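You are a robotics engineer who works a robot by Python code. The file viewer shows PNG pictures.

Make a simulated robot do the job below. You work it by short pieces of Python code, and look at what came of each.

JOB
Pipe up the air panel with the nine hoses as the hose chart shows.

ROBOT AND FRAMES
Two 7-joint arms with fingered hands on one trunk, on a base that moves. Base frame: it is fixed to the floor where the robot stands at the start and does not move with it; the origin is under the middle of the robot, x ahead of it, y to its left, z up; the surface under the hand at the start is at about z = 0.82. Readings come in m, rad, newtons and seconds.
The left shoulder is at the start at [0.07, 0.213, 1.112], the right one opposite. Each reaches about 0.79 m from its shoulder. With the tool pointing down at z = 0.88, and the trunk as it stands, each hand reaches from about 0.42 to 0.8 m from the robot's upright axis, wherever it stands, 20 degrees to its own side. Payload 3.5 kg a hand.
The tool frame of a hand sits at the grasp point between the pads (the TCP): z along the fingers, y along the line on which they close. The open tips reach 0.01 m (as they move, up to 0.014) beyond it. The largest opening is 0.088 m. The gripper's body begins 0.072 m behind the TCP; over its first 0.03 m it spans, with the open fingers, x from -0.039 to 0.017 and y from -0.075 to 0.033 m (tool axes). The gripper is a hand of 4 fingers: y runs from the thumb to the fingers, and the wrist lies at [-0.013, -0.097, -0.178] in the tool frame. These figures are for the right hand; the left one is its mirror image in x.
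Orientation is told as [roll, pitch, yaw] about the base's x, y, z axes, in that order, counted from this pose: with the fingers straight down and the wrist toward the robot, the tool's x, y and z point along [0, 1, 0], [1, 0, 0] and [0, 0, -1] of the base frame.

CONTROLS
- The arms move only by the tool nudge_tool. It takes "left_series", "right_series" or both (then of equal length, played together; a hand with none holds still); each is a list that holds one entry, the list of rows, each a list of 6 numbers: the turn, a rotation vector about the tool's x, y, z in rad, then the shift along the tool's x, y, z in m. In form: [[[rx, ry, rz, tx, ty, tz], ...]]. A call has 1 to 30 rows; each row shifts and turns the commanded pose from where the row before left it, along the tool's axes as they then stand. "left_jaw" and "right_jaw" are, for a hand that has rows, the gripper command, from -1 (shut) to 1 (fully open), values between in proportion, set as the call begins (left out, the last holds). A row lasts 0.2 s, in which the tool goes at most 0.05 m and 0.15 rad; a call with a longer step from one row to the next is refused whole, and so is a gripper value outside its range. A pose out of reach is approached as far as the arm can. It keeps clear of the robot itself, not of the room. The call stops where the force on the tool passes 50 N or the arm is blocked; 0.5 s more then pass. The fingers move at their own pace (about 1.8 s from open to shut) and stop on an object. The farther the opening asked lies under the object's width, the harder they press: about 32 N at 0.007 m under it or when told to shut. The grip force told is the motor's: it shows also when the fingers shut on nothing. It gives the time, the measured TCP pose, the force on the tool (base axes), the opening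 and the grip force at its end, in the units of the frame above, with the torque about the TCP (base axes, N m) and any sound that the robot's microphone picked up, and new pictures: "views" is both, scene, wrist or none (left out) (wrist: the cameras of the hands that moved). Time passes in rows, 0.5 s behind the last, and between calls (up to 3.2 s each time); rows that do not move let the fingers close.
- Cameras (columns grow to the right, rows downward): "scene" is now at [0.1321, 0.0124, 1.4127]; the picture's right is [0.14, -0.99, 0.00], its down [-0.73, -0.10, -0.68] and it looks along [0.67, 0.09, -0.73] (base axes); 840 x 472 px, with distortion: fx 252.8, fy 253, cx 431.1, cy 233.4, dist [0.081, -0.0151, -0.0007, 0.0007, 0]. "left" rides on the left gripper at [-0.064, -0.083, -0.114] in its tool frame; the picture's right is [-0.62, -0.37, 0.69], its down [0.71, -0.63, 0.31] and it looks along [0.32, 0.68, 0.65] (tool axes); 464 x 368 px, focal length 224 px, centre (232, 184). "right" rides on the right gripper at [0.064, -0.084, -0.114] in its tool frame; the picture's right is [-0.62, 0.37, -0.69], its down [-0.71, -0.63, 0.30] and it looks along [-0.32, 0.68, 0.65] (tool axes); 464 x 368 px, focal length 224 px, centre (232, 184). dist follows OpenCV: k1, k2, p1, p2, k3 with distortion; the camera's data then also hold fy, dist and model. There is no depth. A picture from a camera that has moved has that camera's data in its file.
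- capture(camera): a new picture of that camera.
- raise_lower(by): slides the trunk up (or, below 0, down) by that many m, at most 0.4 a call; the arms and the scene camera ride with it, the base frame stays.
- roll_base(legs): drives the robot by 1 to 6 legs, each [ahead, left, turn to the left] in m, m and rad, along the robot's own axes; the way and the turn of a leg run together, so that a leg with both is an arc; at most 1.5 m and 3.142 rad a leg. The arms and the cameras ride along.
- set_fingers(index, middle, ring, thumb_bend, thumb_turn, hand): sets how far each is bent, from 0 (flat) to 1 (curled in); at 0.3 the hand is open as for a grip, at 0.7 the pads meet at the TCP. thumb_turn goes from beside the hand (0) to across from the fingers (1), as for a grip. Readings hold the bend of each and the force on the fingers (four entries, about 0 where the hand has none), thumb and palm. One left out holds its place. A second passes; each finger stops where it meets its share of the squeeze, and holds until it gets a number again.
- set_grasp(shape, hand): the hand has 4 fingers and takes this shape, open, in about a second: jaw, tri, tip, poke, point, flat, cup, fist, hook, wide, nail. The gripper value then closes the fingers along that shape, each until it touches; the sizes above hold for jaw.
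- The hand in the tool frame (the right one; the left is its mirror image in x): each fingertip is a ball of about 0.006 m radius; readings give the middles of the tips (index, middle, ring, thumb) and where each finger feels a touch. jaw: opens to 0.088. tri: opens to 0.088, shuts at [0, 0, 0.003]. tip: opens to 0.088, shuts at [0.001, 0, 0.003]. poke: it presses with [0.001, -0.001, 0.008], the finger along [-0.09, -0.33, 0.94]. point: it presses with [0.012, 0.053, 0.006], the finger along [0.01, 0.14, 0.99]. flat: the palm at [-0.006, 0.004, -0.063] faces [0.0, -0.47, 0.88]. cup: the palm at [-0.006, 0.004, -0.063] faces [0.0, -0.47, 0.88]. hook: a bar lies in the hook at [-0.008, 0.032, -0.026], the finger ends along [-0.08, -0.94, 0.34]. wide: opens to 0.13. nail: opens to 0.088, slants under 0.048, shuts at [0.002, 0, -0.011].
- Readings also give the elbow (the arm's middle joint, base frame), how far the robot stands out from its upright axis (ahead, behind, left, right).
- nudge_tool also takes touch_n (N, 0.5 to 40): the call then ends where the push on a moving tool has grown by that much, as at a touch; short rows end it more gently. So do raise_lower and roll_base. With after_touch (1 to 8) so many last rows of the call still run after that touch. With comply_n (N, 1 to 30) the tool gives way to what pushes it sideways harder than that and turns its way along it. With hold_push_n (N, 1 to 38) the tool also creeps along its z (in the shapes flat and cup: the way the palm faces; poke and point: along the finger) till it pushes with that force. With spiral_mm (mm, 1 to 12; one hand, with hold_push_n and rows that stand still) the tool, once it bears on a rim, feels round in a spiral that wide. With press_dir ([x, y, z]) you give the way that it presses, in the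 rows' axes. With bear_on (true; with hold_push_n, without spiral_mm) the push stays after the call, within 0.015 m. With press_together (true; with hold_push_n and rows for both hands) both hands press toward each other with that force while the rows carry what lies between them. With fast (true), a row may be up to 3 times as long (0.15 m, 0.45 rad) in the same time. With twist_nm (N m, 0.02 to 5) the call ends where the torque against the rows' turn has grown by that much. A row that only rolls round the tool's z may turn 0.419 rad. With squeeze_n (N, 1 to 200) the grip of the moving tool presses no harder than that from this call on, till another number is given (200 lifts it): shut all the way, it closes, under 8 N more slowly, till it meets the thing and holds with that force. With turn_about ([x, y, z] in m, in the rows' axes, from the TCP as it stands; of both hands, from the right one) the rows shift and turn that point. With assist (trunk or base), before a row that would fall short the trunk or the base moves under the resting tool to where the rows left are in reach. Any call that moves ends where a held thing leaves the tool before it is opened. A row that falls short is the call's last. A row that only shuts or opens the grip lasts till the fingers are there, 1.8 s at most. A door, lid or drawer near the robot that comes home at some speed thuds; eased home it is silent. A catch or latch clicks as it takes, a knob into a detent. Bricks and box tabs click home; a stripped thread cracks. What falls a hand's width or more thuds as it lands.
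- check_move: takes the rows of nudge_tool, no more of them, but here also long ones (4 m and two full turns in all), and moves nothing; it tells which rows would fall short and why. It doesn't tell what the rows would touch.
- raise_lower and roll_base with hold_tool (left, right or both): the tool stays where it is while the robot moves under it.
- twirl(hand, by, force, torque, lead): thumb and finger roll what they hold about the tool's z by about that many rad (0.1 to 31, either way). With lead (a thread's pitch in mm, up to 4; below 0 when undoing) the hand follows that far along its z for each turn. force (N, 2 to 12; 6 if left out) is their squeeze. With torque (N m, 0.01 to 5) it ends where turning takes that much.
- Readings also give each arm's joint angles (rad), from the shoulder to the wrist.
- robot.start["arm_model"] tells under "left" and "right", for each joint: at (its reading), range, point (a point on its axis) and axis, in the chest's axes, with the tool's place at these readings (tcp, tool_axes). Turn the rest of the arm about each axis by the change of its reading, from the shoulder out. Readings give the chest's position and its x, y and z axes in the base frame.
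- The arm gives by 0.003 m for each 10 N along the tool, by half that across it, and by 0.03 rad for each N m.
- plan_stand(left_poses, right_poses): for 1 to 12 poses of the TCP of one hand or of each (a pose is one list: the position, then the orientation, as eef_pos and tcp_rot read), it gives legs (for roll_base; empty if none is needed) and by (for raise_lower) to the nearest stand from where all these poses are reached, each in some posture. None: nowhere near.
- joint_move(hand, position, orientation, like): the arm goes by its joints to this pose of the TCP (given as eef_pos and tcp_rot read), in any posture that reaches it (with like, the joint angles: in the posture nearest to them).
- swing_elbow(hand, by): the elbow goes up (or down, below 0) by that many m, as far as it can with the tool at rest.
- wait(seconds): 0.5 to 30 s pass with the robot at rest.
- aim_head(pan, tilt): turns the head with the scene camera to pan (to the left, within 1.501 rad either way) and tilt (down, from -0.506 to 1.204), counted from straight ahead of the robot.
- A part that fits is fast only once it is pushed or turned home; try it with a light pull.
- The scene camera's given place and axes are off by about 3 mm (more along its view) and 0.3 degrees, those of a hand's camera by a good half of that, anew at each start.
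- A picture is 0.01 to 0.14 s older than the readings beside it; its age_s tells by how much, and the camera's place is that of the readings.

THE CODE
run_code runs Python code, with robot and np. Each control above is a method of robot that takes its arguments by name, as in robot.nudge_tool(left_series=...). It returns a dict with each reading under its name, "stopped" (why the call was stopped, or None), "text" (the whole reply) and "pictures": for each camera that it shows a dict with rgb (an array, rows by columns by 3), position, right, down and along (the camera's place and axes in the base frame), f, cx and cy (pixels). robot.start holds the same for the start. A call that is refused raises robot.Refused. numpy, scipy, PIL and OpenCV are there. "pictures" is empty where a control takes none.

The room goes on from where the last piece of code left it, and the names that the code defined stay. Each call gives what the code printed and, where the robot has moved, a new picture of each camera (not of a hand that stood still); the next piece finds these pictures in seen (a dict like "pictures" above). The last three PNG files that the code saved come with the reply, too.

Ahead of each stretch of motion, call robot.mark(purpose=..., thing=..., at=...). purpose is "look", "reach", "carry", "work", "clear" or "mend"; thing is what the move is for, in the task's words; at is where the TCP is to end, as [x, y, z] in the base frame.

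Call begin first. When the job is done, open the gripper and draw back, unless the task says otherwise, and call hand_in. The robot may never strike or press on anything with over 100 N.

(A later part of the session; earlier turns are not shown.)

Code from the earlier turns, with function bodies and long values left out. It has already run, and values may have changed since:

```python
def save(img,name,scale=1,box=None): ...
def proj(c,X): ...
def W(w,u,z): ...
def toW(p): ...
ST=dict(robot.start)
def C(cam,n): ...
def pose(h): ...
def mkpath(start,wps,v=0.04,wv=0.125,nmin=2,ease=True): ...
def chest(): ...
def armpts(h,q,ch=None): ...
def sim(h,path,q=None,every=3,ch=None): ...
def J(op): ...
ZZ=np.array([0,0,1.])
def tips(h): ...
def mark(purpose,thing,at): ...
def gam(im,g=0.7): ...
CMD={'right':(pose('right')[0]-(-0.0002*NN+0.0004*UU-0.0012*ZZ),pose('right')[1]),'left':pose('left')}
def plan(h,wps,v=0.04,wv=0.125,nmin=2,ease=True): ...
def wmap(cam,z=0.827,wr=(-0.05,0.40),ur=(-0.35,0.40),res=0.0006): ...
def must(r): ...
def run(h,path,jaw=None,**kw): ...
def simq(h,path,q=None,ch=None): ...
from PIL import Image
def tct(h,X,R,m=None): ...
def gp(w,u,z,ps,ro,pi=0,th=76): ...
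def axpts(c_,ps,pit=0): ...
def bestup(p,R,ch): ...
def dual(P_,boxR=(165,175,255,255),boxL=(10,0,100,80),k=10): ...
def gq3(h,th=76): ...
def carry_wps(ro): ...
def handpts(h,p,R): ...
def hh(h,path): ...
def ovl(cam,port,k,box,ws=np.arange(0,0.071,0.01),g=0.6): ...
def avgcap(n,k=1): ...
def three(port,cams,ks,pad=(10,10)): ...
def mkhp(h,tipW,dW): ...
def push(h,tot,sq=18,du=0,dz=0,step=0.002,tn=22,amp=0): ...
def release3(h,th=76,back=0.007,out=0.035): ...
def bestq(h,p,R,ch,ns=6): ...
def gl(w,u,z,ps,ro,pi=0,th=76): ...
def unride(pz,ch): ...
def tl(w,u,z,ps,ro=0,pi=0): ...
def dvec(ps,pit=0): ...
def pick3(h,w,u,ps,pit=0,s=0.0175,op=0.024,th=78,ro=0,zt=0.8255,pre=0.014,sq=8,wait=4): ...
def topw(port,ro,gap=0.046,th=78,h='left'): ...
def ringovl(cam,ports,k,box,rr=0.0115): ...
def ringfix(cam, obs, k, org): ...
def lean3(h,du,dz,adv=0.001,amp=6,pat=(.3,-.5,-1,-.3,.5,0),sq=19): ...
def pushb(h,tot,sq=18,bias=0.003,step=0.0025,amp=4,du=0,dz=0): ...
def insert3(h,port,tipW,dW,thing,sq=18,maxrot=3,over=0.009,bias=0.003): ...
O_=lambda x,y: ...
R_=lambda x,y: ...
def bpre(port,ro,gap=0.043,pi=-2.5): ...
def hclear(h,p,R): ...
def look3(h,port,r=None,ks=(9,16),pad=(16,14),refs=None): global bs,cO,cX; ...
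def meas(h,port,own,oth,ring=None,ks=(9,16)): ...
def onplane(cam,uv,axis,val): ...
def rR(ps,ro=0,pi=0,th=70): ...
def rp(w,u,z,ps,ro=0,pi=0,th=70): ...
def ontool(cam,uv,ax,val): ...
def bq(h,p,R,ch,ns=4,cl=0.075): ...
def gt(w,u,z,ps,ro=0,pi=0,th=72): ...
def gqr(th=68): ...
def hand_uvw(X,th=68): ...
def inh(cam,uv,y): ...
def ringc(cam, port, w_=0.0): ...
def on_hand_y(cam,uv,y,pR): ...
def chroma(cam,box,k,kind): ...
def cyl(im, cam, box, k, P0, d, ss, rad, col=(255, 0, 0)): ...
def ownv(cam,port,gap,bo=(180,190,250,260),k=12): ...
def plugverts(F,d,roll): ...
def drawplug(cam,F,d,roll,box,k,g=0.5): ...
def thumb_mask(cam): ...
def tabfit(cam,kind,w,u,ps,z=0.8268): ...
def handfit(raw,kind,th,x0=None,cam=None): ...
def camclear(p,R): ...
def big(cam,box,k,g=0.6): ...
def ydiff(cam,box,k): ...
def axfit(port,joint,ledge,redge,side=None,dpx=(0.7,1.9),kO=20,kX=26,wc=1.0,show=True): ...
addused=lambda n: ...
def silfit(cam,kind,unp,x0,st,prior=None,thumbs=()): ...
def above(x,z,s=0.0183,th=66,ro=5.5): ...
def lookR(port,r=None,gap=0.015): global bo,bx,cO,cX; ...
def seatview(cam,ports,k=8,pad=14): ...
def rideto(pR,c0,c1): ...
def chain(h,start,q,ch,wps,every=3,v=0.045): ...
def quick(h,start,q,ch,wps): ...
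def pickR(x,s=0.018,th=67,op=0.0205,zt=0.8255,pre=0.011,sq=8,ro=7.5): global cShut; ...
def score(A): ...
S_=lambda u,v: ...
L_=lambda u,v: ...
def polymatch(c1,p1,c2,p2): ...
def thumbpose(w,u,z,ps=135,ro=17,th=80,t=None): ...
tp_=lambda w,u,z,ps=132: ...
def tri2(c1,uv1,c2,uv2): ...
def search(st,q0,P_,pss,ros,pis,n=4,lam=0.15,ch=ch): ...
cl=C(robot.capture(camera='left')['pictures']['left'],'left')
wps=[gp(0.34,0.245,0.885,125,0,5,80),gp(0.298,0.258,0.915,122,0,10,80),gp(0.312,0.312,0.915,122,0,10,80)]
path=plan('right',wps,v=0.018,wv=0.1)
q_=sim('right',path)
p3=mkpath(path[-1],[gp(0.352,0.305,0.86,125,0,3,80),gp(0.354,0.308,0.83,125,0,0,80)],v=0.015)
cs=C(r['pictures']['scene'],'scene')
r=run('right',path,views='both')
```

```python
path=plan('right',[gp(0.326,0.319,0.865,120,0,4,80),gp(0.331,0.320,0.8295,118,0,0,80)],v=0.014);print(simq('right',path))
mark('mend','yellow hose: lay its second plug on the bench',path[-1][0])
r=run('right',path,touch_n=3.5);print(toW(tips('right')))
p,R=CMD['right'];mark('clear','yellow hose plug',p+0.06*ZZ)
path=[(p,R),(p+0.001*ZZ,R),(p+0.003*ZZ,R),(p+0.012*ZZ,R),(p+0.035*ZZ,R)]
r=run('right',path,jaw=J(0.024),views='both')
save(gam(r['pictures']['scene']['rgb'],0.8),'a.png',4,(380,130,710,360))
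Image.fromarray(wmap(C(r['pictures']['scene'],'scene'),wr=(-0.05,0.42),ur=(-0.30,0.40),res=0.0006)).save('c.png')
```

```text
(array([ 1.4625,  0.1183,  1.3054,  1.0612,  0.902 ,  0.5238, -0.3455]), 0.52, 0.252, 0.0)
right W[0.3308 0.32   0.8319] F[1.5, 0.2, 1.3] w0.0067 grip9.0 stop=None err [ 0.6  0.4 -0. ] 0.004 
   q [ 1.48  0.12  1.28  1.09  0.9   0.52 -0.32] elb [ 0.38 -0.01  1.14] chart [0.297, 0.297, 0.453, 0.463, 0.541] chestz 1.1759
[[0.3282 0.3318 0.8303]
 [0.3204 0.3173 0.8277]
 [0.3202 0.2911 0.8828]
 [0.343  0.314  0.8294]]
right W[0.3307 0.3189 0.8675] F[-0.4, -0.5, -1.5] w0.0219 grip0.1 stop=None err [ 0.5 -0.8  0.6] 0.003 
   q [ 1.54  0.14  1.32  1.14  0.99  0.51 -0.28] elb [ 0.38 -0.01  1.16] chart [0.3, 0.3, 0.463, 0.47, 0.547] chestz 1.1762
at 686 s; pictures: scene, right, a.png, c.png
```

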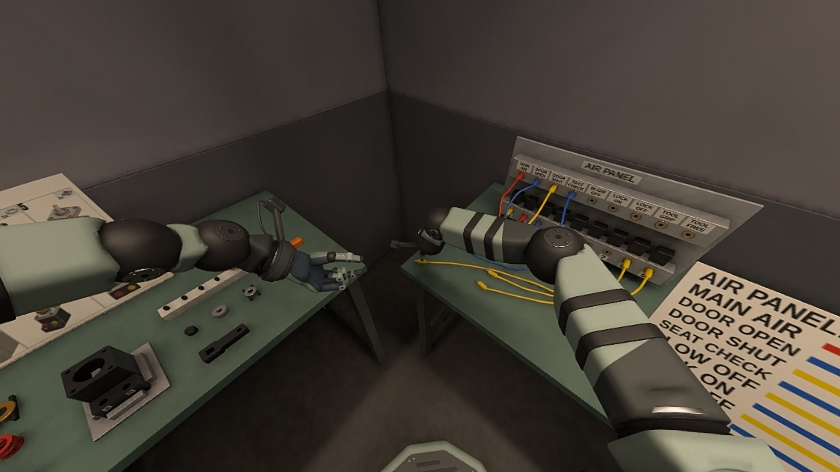

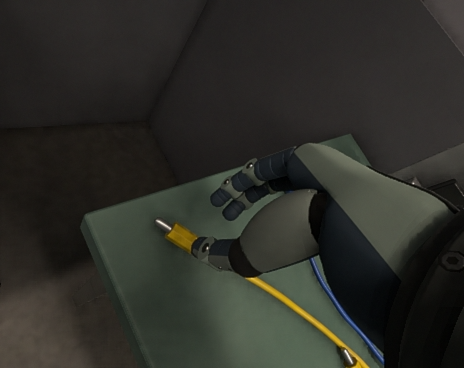

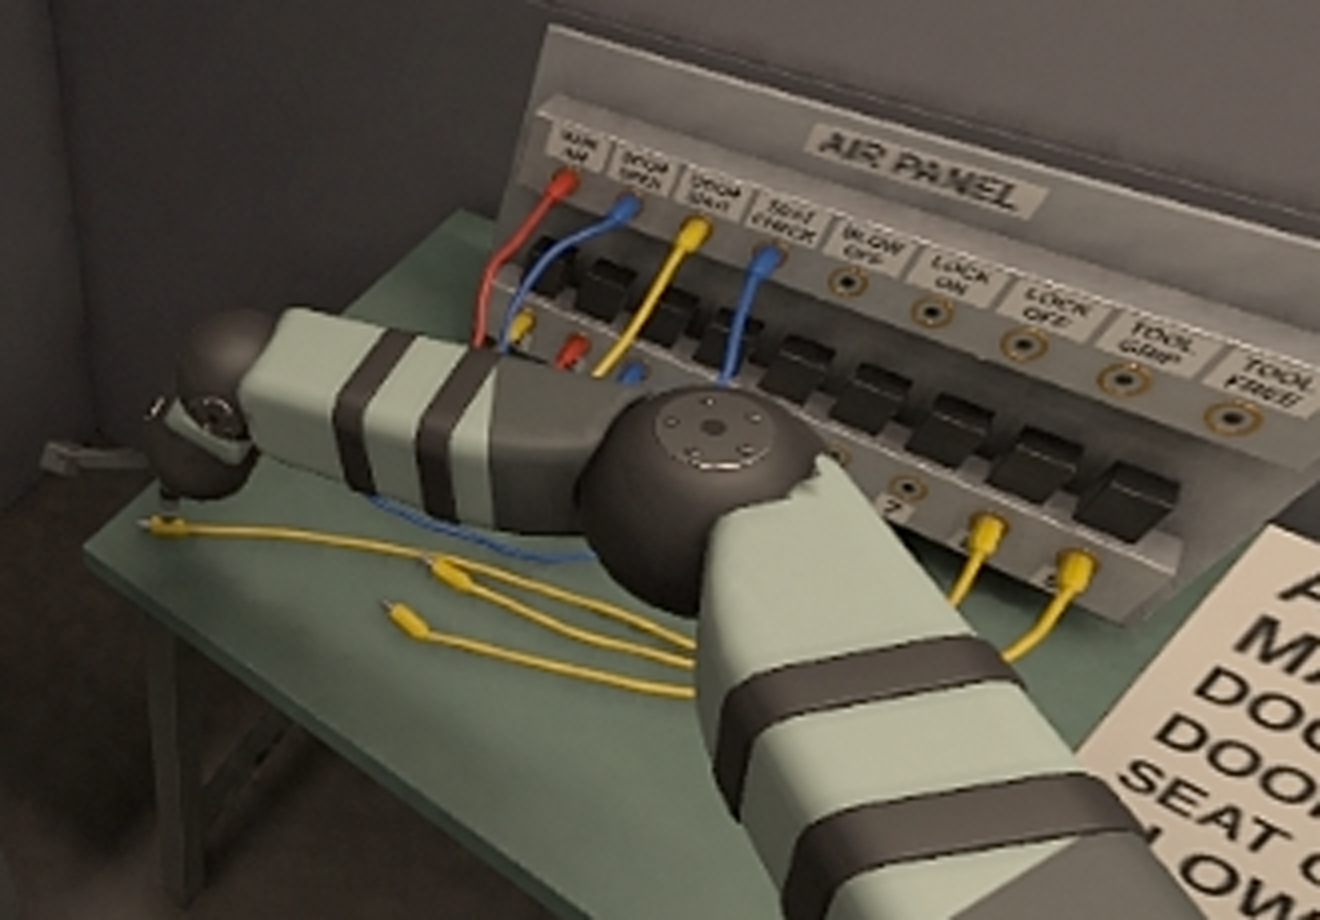

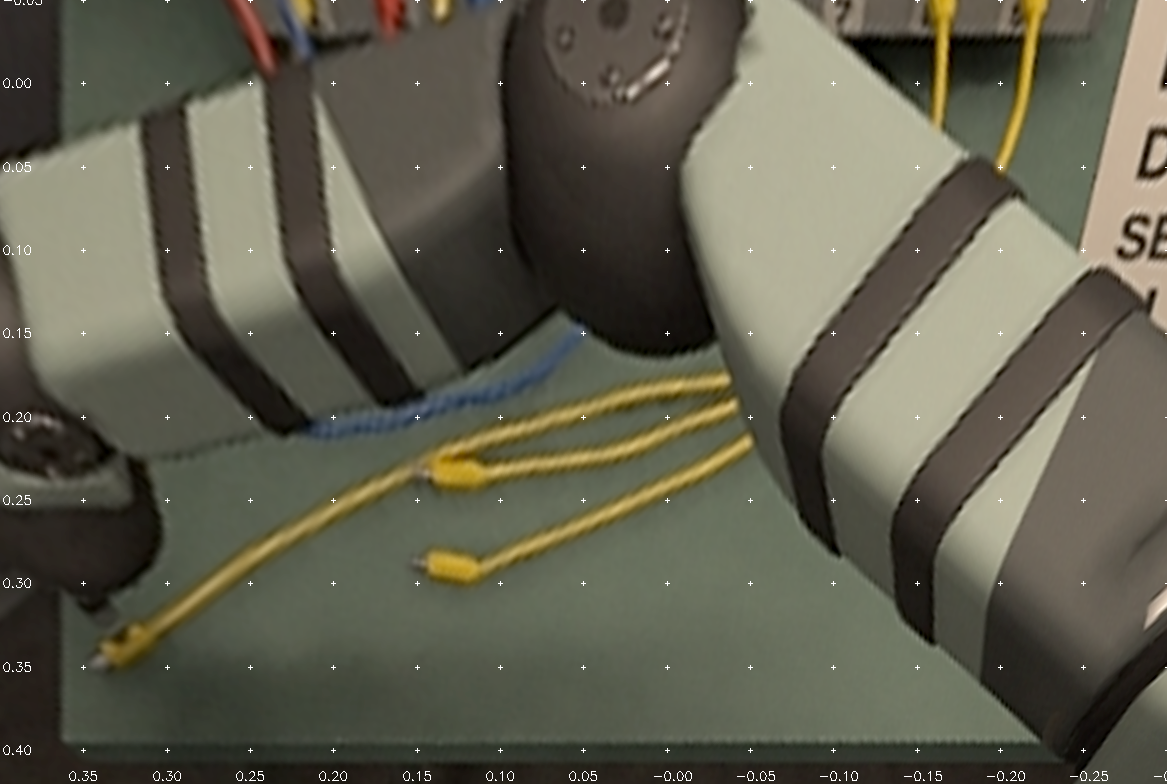

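```python
wps=[gp(0.33,0.24,0.90,125,0,0,85),rp(0.29,0.04,0.91,-40,5,0,82),rp(0.21,-0.06,0.885,-33,7.5,0,70),rp(0.166,-0.072,0.853,-32,7.5,0,67)]
path=plan('right',wps,v=0.04,wv=0.12);print(len(path),min(hclear('right',*x)[0] for x in path),min(camclear(*x) for x in path));q_=sim('right',path)
e_,q2=chain('right',path[-1],q_,chest(),[rp(0.16,-0.075,0.8255,-32,7.5,0,67)],every=1)
for ro in (-36,-25,-15):
    e2,q3=chain('right',e_,q2,chest(),[rp(0.14,-0.08,0.86,-25,0,0,67),rp(0.09,-0.09,0.885,-10,ro*0.7,0,65),rp(0.048,-0.097,0.892,0,ro,0,65),rp(0.018,-0.1,0.892,0,ro,0,65)],every=4);print(camclear(*e2))
```

```text
14 0.053 0.112
2 [ 1.66  0.42  1.33  1.61  1.14  0.55 -0.25] e0.000 m0.33 elb [ 0.33 -0.08  1.19] chart [0.242, 0.242, 0.405, 0.404, 0.471]
5 [ 1.73  0.77  1.26  2.05  1.15  0.67 -0.37] e0.000 m0.31 elb [ 0.31 -0.18  1.2 ] chart [0.193, 0.193, 0.31, 0.303, 0.363]
8 [ 1.75  1.22  1.2   2.29  0.97  0.77 -0.88] e0.000 m0.23 elb [ 0.32 -0.31  1.19] chart [0.195, 0.195, 0.222, 0.196, 0.254]
11 [ 1.64  1.54  1.11  2.15  0.44  0.69 -1.68] e0.000 m0.37 elb [ 0.37 -0.39  1.17] chart [0.223, 0.135, 0.125, 0.099, 0.141]
13 [ 1.58  1.49  1.05  1.99  0.26  0.62 -1.81] e0.000 m0.52 elb [ 0.36 -0.38  1.16] chart [0.214, 0.1, 0.088, 0.078, 0.112]
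  rows 2 hand clear 0.055
0 [ 1.55  1.47  1.03  1.96  0.19  0.61 -1.83] e0.000 m0.56 elb [ 0.35 -0.37  1.16] chart [0.21, 0.092, 0.079, 0.073, 0.107]
1 [ 1.51  1.44  1.    1.92  0.12  0.6  -1.85] e0.000 m0.59 elb [ 0.35 -0.37  1.16] chart [0.206, 0.083, 0.071, 0.068, 0.102]
  rows 10 hand clear 0.048
3 [ 1.75  1.32  1.14  1.67  0.78  0.27 -1.95] e0.000 m0.68 elb [ 0.33 -0.33  1.18] chart [0.201, 0.082, 0.076, 0.079, 0.084]
7 [ 1.78  0.97  1.05  1.15  1.04 -0.   -2.36] e0.000 m0.43 elb [ 0.31 -0.24  1.2 ] chart [0.191, 0.114, 0.121, 0.122, 0.085]
9 [ 1.71  0.81  0.99  0.77  1.01 -0.19 -2.53] e0.000 m0.46 elb [ 0.3  -0.19  1.19] chart [0.184, 0.118, 0.136, 0.139, 0.1]
0.084
  rows 9 hand clear 0.048
3 [ 1.74  1.35  1.14  1.67  0.74  0.24 -2.  ] e0.000 m0.73 elb [ 0.33 -0.34  1.18] chart [0.204, 0.075, 0.066, 0.07, 0.077]
7 [ 1.76  1.02  1.07  1.05  0.9  -0.15 -2.47] e0.000 m0.53 elb [ 0.31 -0.25  1.2 ] chart [0.188, 0.089, 0.094, 0.101, 0.08]
8 [ 1.74  0.97  1.05  0.93  0.88 -0.22 -2.5 ] e0.000 m0.50 elb [ 0.3  -0.24  1.19] chart [0.185, 0.089, 0.101, 0.109, 0.088]
0.068
  rows 8 hand clear 0.041
3 [ 1.74  1.38  1.14  1.65  0.68  0.18 -2.07] e0.000 m0.79 elb [ 0.34 -0.35  1.18] chart [0.206, 0.065, 0.052, 0.056, 0.066]
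7 [ 1.73  1.1   1.09  1.01  0.75 -0.28 -2.47] e0.000 m0.53 elb [ 0.31 -0.27  1.19] chart [0.186, 0.066, 0.07, 0.087, 0.082]
0.061
at 686 s; pictures: none, as the robot has not moved
```

```python
mark('reach','yellow hose plug for port 7',path[-1][0])
r=must(run('right',path,jaw=J(0.0215),views='both'))
cr=C(r['pictures']['right'],'right')
Image.fromarray(wmap(cr,wr=(0.09,0.25),ur=(-0.16,0.0),res=0.0002)).save('c.png')
x=tabfit(cr,'yellow',0.148,-0.083,-35)
```

```text
right W[ 0.1672 -0.0709  0.8559] F[-0.6, 0.4, 0.3] w0.0201 grip0.0 stop=None err [0.7 0.5 0.4] 0.004 
   q [ 1.62  1.48  0.98  2.    0.24  0.63 -1.82] elb [ 0.36 -0.38  1.17] chart [0.216, 0.102, 0.088, 0.076, 0.11] chestz 1.1819
front face [  0.165   -0.0941 -86.419  -32.0376] cost 100.2
at 690 s; pictures: scene, right, c.png, a.png
```

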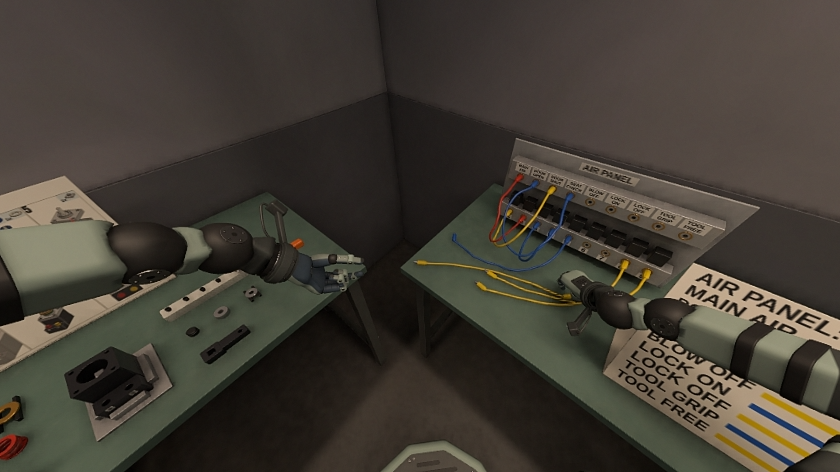

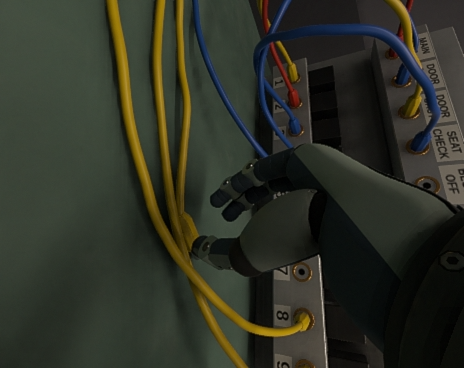

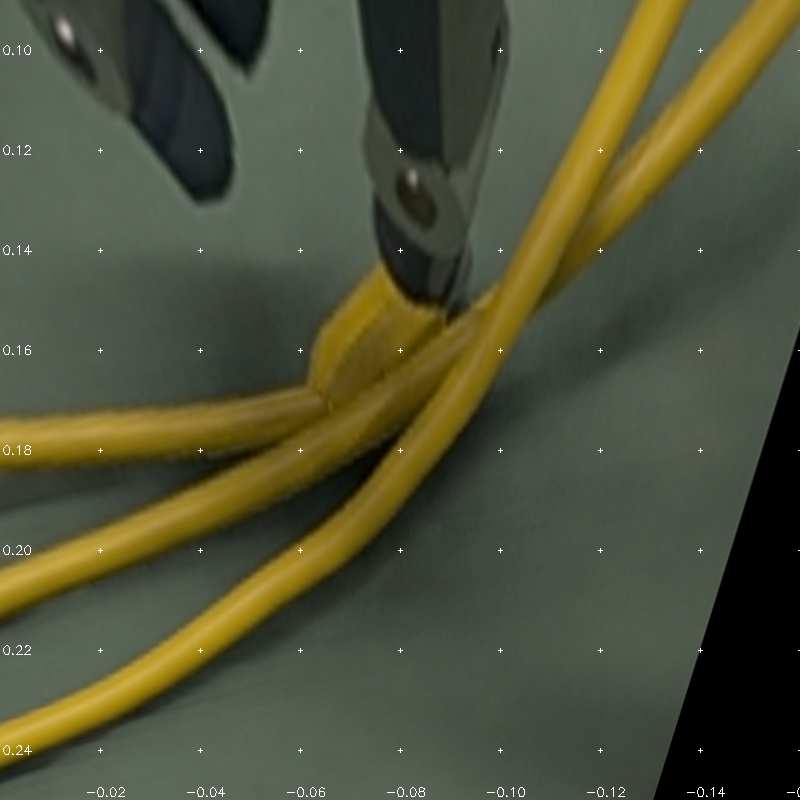

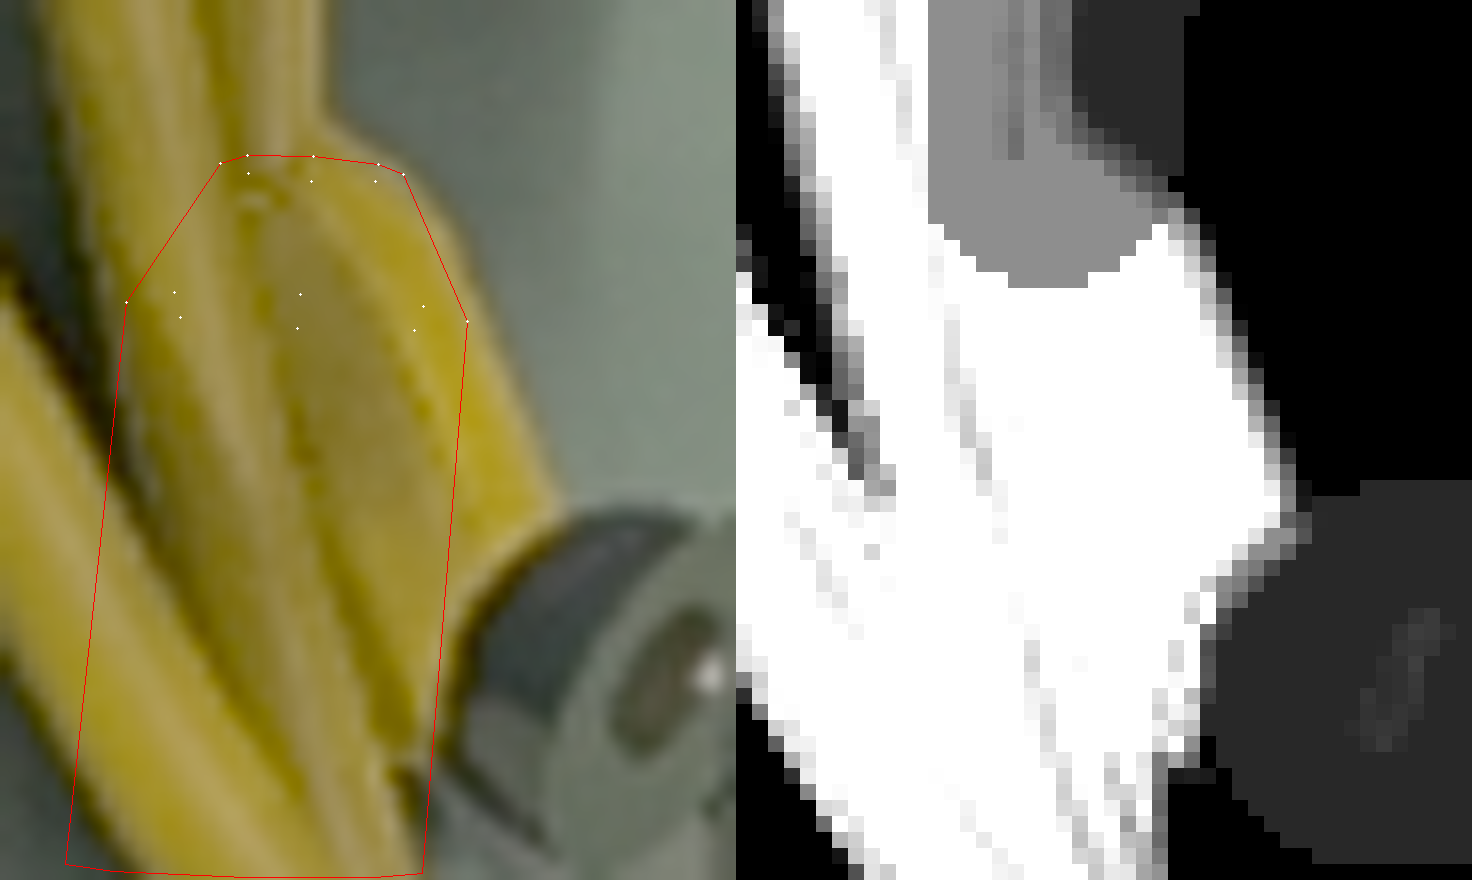

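```python
bx_=np.array((165,195,225,275));k=12
ims=[]
for (w,u,ps) in [(0.147,-0.084,-41),(0.1465,-0.0835,-37)]:
    im=big(cr,bx_,k,0.55);d=dvec(ps);tp=W(w,u,0.8268)+0.014*d
    ims.append(cyl(im,cr,bx_,k,tp,d,[-0.0445,-0.038,-0.014,-0.014,0],[0.004,0.0073,0.0073,0.003,0.003]))
save(np.hstack(ims),'a.png');print(toW(cr['position']),toW(tips('right')))
cs=C(r['pictures']['scene'],'scene')
Image.fromarray(wmap(cs,wr=(-0.05,0.42),ur=(-0.30,0.40),res=0.0006)).save('c.png')
```

```text
[ 0.3018 -0.0955  0.9245] [[ 0.1631 -0.0526  0.8507]
 [ 0.1521 -0.0607  0.8579]
 [ 0.1729 -0.0822  0.9067]
 [ 0.1759 -0.0858  0.8512]]
at 690 s; pictures: a.png, c.png
```

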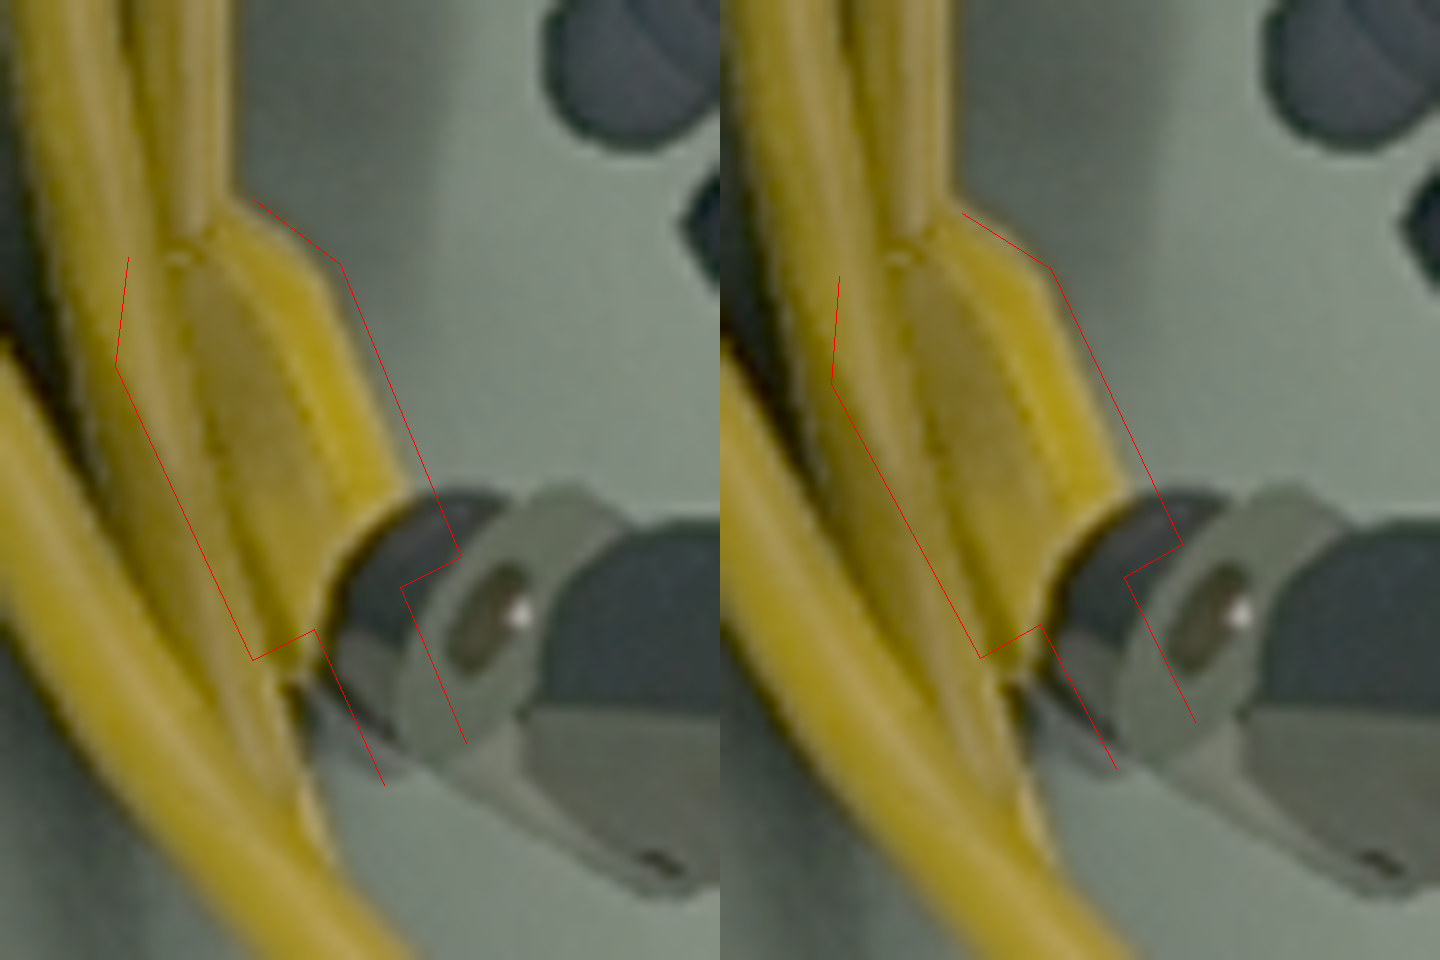

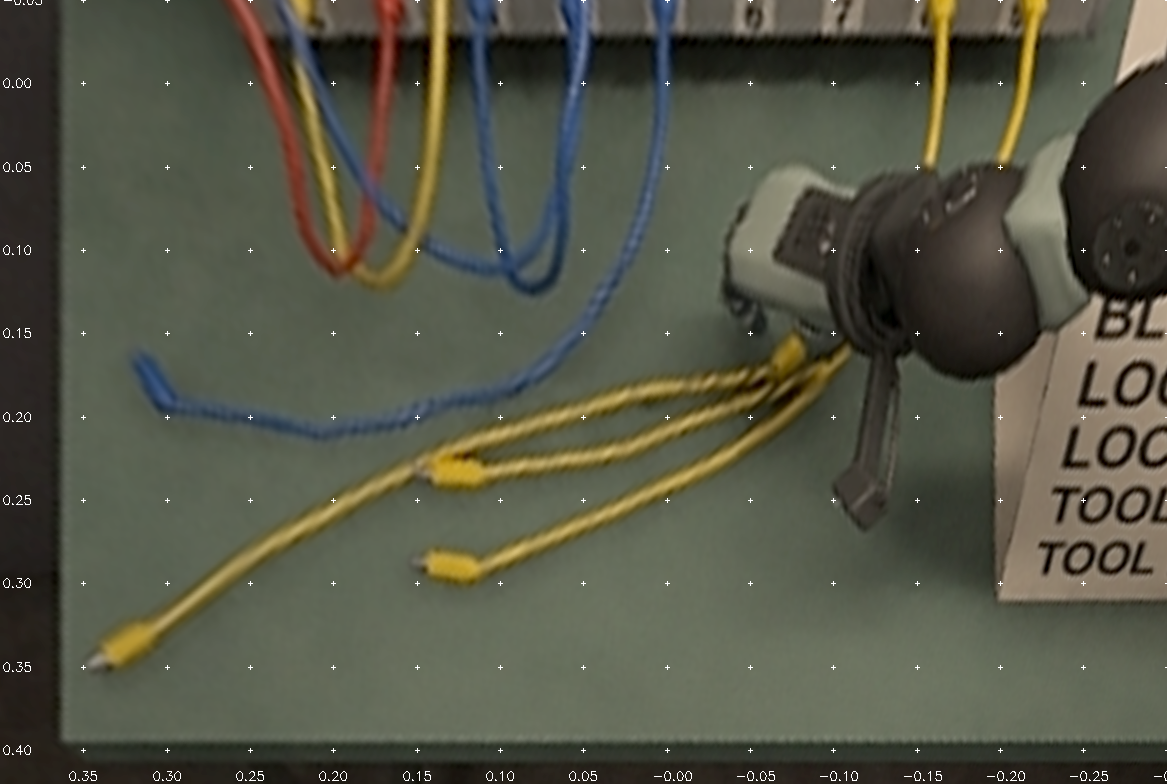

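```python
x=[0.1485,-0.0845,-40];h='right';R=rR(x[2],7.5,0,67)
P_=lambda s,l,z:(tct(h,W(x[0],x[1],z)-s*dvec(x[2])+l*dvec(x[2]+90),R),R)
off=0.5*(CMD[h][0]-pose(h)[0]);off[2]=0
wps=[P_(0.002,0.002,0.843),P_(0.001,0.002,0.8315),P_(0.007,0.0015,0.8305),P_(0.018,0.001,0.8305)]
path=plan(h,wps,v=0.005,wv=0.06);print(len(path),simq(h,path),min(hclear(h,*x_)[0] for x_ in path))
mark('reach','yellow hose plug for port 7',path[-1][0])
r=run(h,path,touch_n=4,views='wrist');print(np.round(toW(tips(h)),4),ST['right_finger forces'])
cr=C(r['pictures']['right'],'right');bx_=np.array((175,190,245,270));k=12;d=dvec(x[2]);tp=W(x[0],x[1],0.8268)+0.014*d
save(cyl(big(cr,bx_,k,0.55),cr,bx_,k,tp,d,[-0.0445,-0.038,-0.014,-0.014,0],[0.004,0.0073,0.0073,0.003,0.003]),'a.png')
```

```text
12 (array([ 1.5635,  1.3706,  0.957 ,  1.9396,  0.2073,  0.7643, -1.6576]), 0.53, 0.077, 0.0) 0.053
right W[ 0.1625 -0.0724  0.8345] F[0.1, 0.1, 0.1] w0.0227 grip0.0 stop=None err [ 0.5 -0.9  1.5] 0.006 
   q [ 1.58  1.38  0.94  1.95  0.2   0.77 -1.67] elb [ 0.34 -0.35  1.17] chart [0.201, 0.094, 0.089, 0.085, 0.124] chestz 1.1819
[[ 0.1559 -0.0549  0.8293]
 [ 0.1461 -0.0645  0.8365]
 [ 0.17   -0.0828  0.8853]
 [ 0.1722 -0.0859  0.8307]] [0.1, 0.0, 0.0, 0.1, 0.0, 0.1]
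at 693 s; pictures: scene, right, a.png
```

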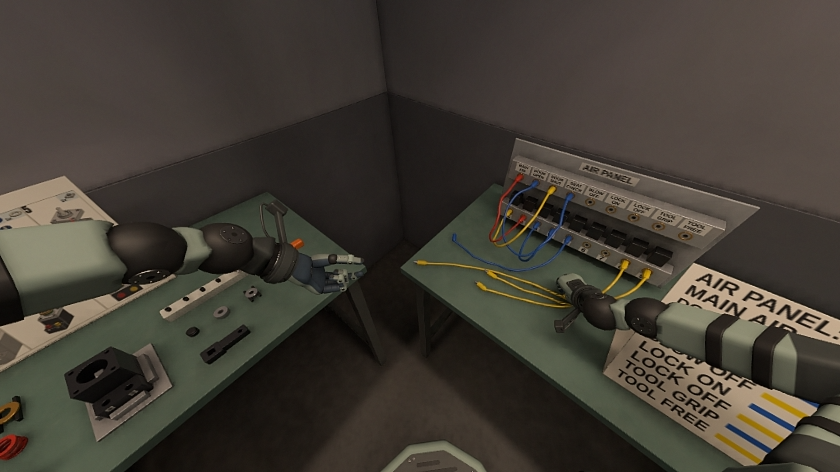

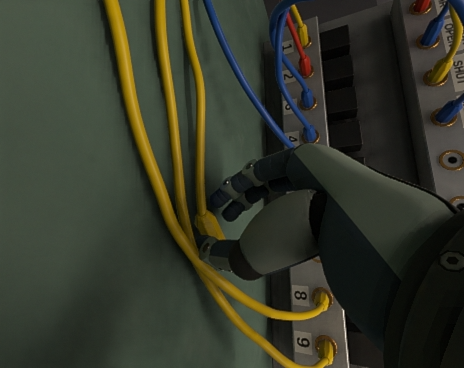

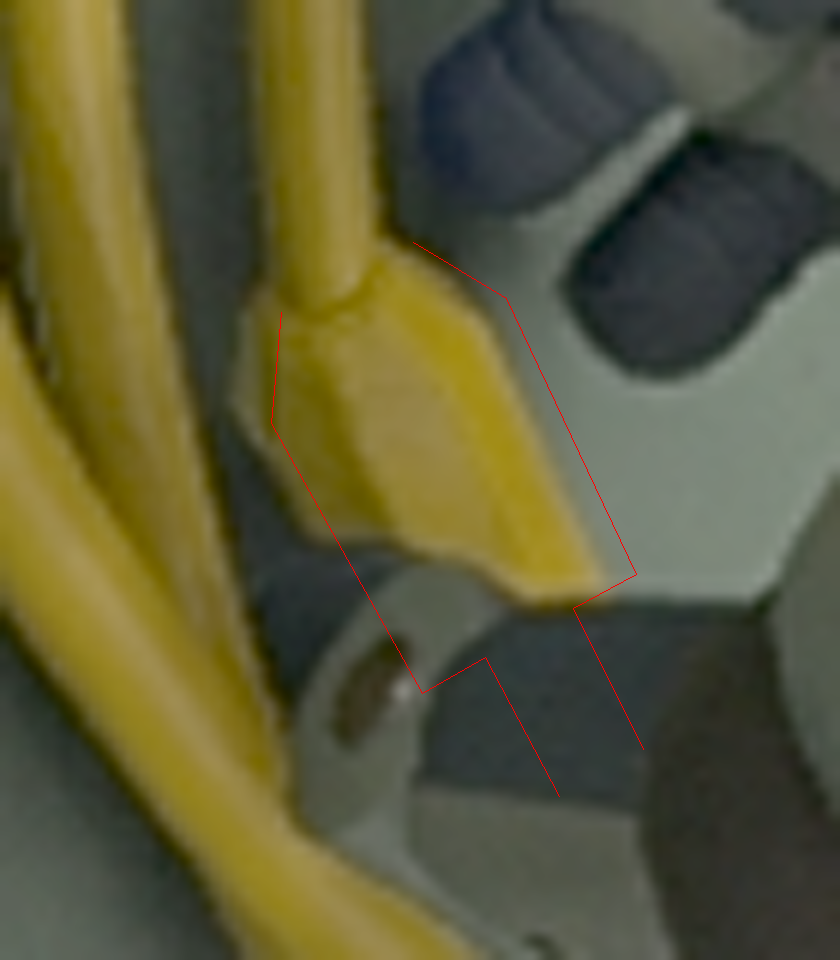

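```python
r=pickR([0.1495,-0.0852,-39])
p,R=CMD['right'];mark('carry','yellow hose plug to port 7',rp(0.048,-0.097,0.892,0,-36,0,65)[0])
r=run('right',[(p+0.003*ZZ,R),(p+0.009*ZZ,R)],views='wrist');gqr(67)
save(big(r['pictures']['right'],(175,190,245,270),12,0.55),'b.png')
```

```text
above [[0.1559, -0.0549, 0.8293], [0.1461, -0.0645, 0.8365], [0.1722, -0.0859, 0.8307]] 0.0227 off [-0.0008  0.0002  0.0053]
right W[ 0.1627 -0.0701  0.8317] F[0.1, 0.0, 1.0] w0.0178 grip0.1 stop=stopped in row 2 (right hand): the force on the tool changed by as much as was asked; the commanded pose now lies on the row's line, as far along as the tool got err [-0.4  2.1  2.5] 0.003 
   q [ 1.57  1.38  0.93  1.95  0.18  0.75 -1.69] elb [ 0.34 -0.35  1.17] chart [0.201, 0.092, 0.087, 0.083, 0.121] chestz 1.1819
   down [[0.1566, -0.0546, 0.8276], [0.1486, -0.0643, 0.8331], [0.1714, -0.0821, 0.8278]] [0.0, 0.0, 0.0, 0.1, 1.3, 0.1] 0.0178 off [-0.0006  0.0025  0.0025]
right W[ 0.1629 -0.0712  0.832 ] F[-0.2, 0.9, 3.6] w0.0036 grip7.6 stop=None 
   q [ 1.57  1.38  0.94  1.95  0.18  0.76 -1.68] elb [ 0.34 -0.35  1.16] chart [0.201, 0.093, 0.088, 0.084, 0.122] chestz 1.1819
   tips [0.0067, 0.0081, 0.0038] [-0.0013, -0.012, 0.0028] ff [7.1, 4.7, 0.0, 0.1, 9.8, 0.1] touch [[0.0066, 0.0055, 0.0046], [-0.0073, 0.0043, 0.0057], None, [-0.0015, -0.007, 0.0044]] t 696.0
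   contact-tip (out,fwd) I,M,T [(0.7, 0.4), (2.3, 0.2), (1.4, 0.8)] ff [7.1, 4.7, 0.0, 0.1, 9.8, 0.1] w 0.0036 grip 7.6
   tips (fwd,y,up) [[-5.4, 8.1, -3.7], [8.0, 8.0, 2.3], [1.6, -12.0, 0.3]] contacts [[-5.0, 5.5, -4.4], [8.2, 4.3, 0.0], [2.4, -7.0, -1.0]]
[[0.1609, -0.0614, 0.827], [0.1512, -0.0706, 0.833], [0.1686, -0.0816, 0.8284]]
right W[ 0.1621 -0.0696  0.8403] F[0.7, -0.1, -0.7] w0.0029 grip5.4 stop=None err [-0.6  0.6 -0.4] 0.010 
   q [ 1.6   1.39  0.95  1.96  0.23  0.76 -1.66] elb [ 0.34 -0.36  1.17] chart [0.203, 0.096, 0.092, 0.086, 0.124] chestz 1.1818
   contact-tip (out,fwd) I,M,T [(-0.3, 2.4), (2.8, 1.2), (1.2, 0.7)] ff [4.1, 2.7, 0.0, 0.0, 7.3, 0.0] w 0.0029 grip 5.4
   tips (fwd,y,up) [[-6.0, 7.5, -4.9], [7.2, 8.4, 2.5], [1.6, -12.0, 0.3]] contacts [[-3.6, 5.2, -4.7], [8.4, 4.1, -0.3], [2.3, -8.3, -0.9]]
at 697 s; pictures: scene, right, a.png, b.png
```

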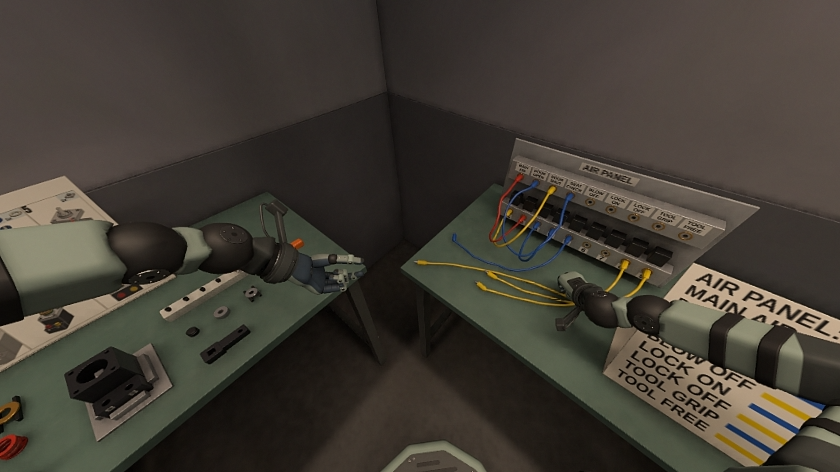

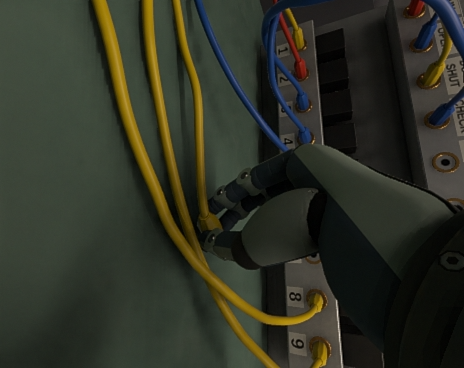

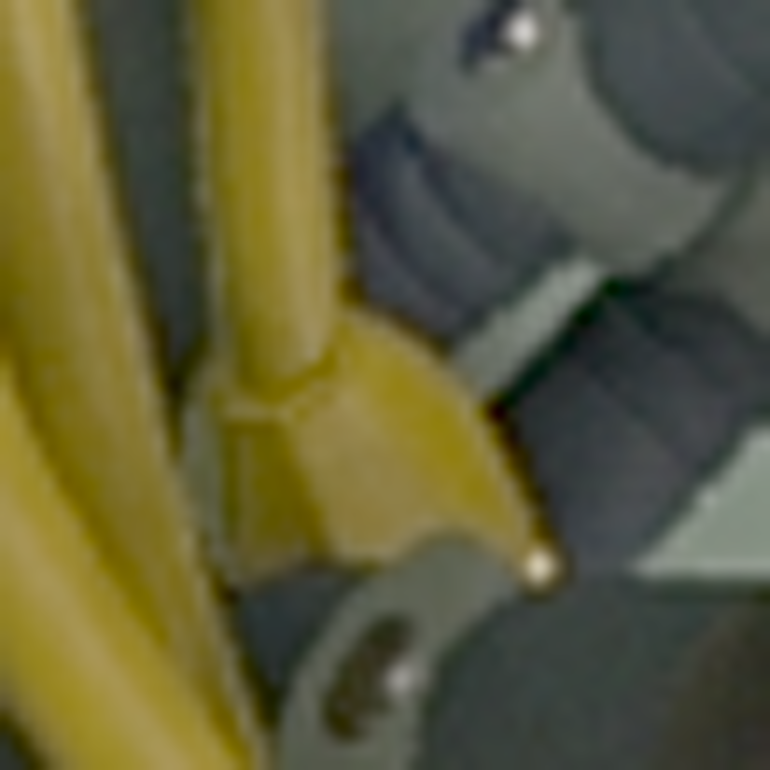

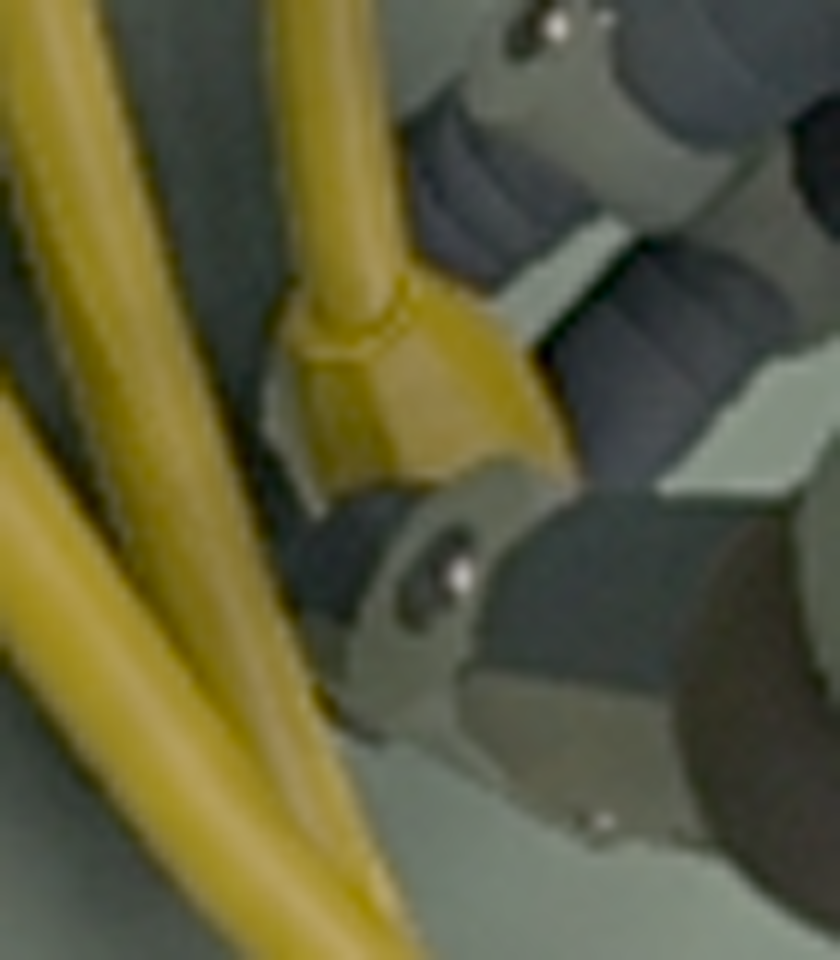

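```python
wps=[rp(0.145,-0.072,0.862,-30,-6,0,67),rp(0.095,-0.085,0.886,-12,-27,0,65),rp(0.049,-0.097,0.892,0,-36,0,65)]
path=plan('right',wps,v=0.018,wv=0.09);print(len(path),simq('right',path),min(hclear('right',*x_)[0] for x_ in path),min(camclear(*x_) for x_ in path))
r=must(run('right',path,views='both'));gqr(67)
lookR('P7',r)
cs=C(r['pictures']['scene'],'scene');save(big(cs,(560,225,640,285),12,0.8),'c.png')
```

```text
13 (array([ 1.8075,  0.8957,  0.9232,  1.074 ,  0.9841, -0.0862, -2.3741]), 0.48, 0.093, 0.0) 0.065 0.075
right W[ 0.049  -0.0967  0.8936] F[0.4, 0.7, 0.1] w0.0029 grip5.4 stop=None err [-0.8 -1.6  0. ] 0.006 
   q [ 1.84  0.91  0.88  1.1   0.96 -0.1  -2.36] elb [ 0.31 -0.22  1.21] chart [0.198, 0.12, 0.124, 0.125, 0.085] chestz 1.1815
   contact-tip (out,fwd) I,M,T [(-0.6, 2.2), (2.9, 0.9), (1.5, 0.2)] ff [4.1, 2.7, 0.1, 0.0, 6.8, 0.1] w 0.0029 grip 5.4
   tips (fwd,y,up) [[-6.0, 7.5, -4.9], [7.2, 8.4, 2.5], [1.6, -12.0, 0.3]] contacts [[-3.7, 4.8, -4.3], [8.1, 4.0, -0.4], [1.8, -7.8, -1.2]]
  refs [] 
[380 238 412 270]
at 700 s; pictures: scene, right, a.png, b.png, c.png
```

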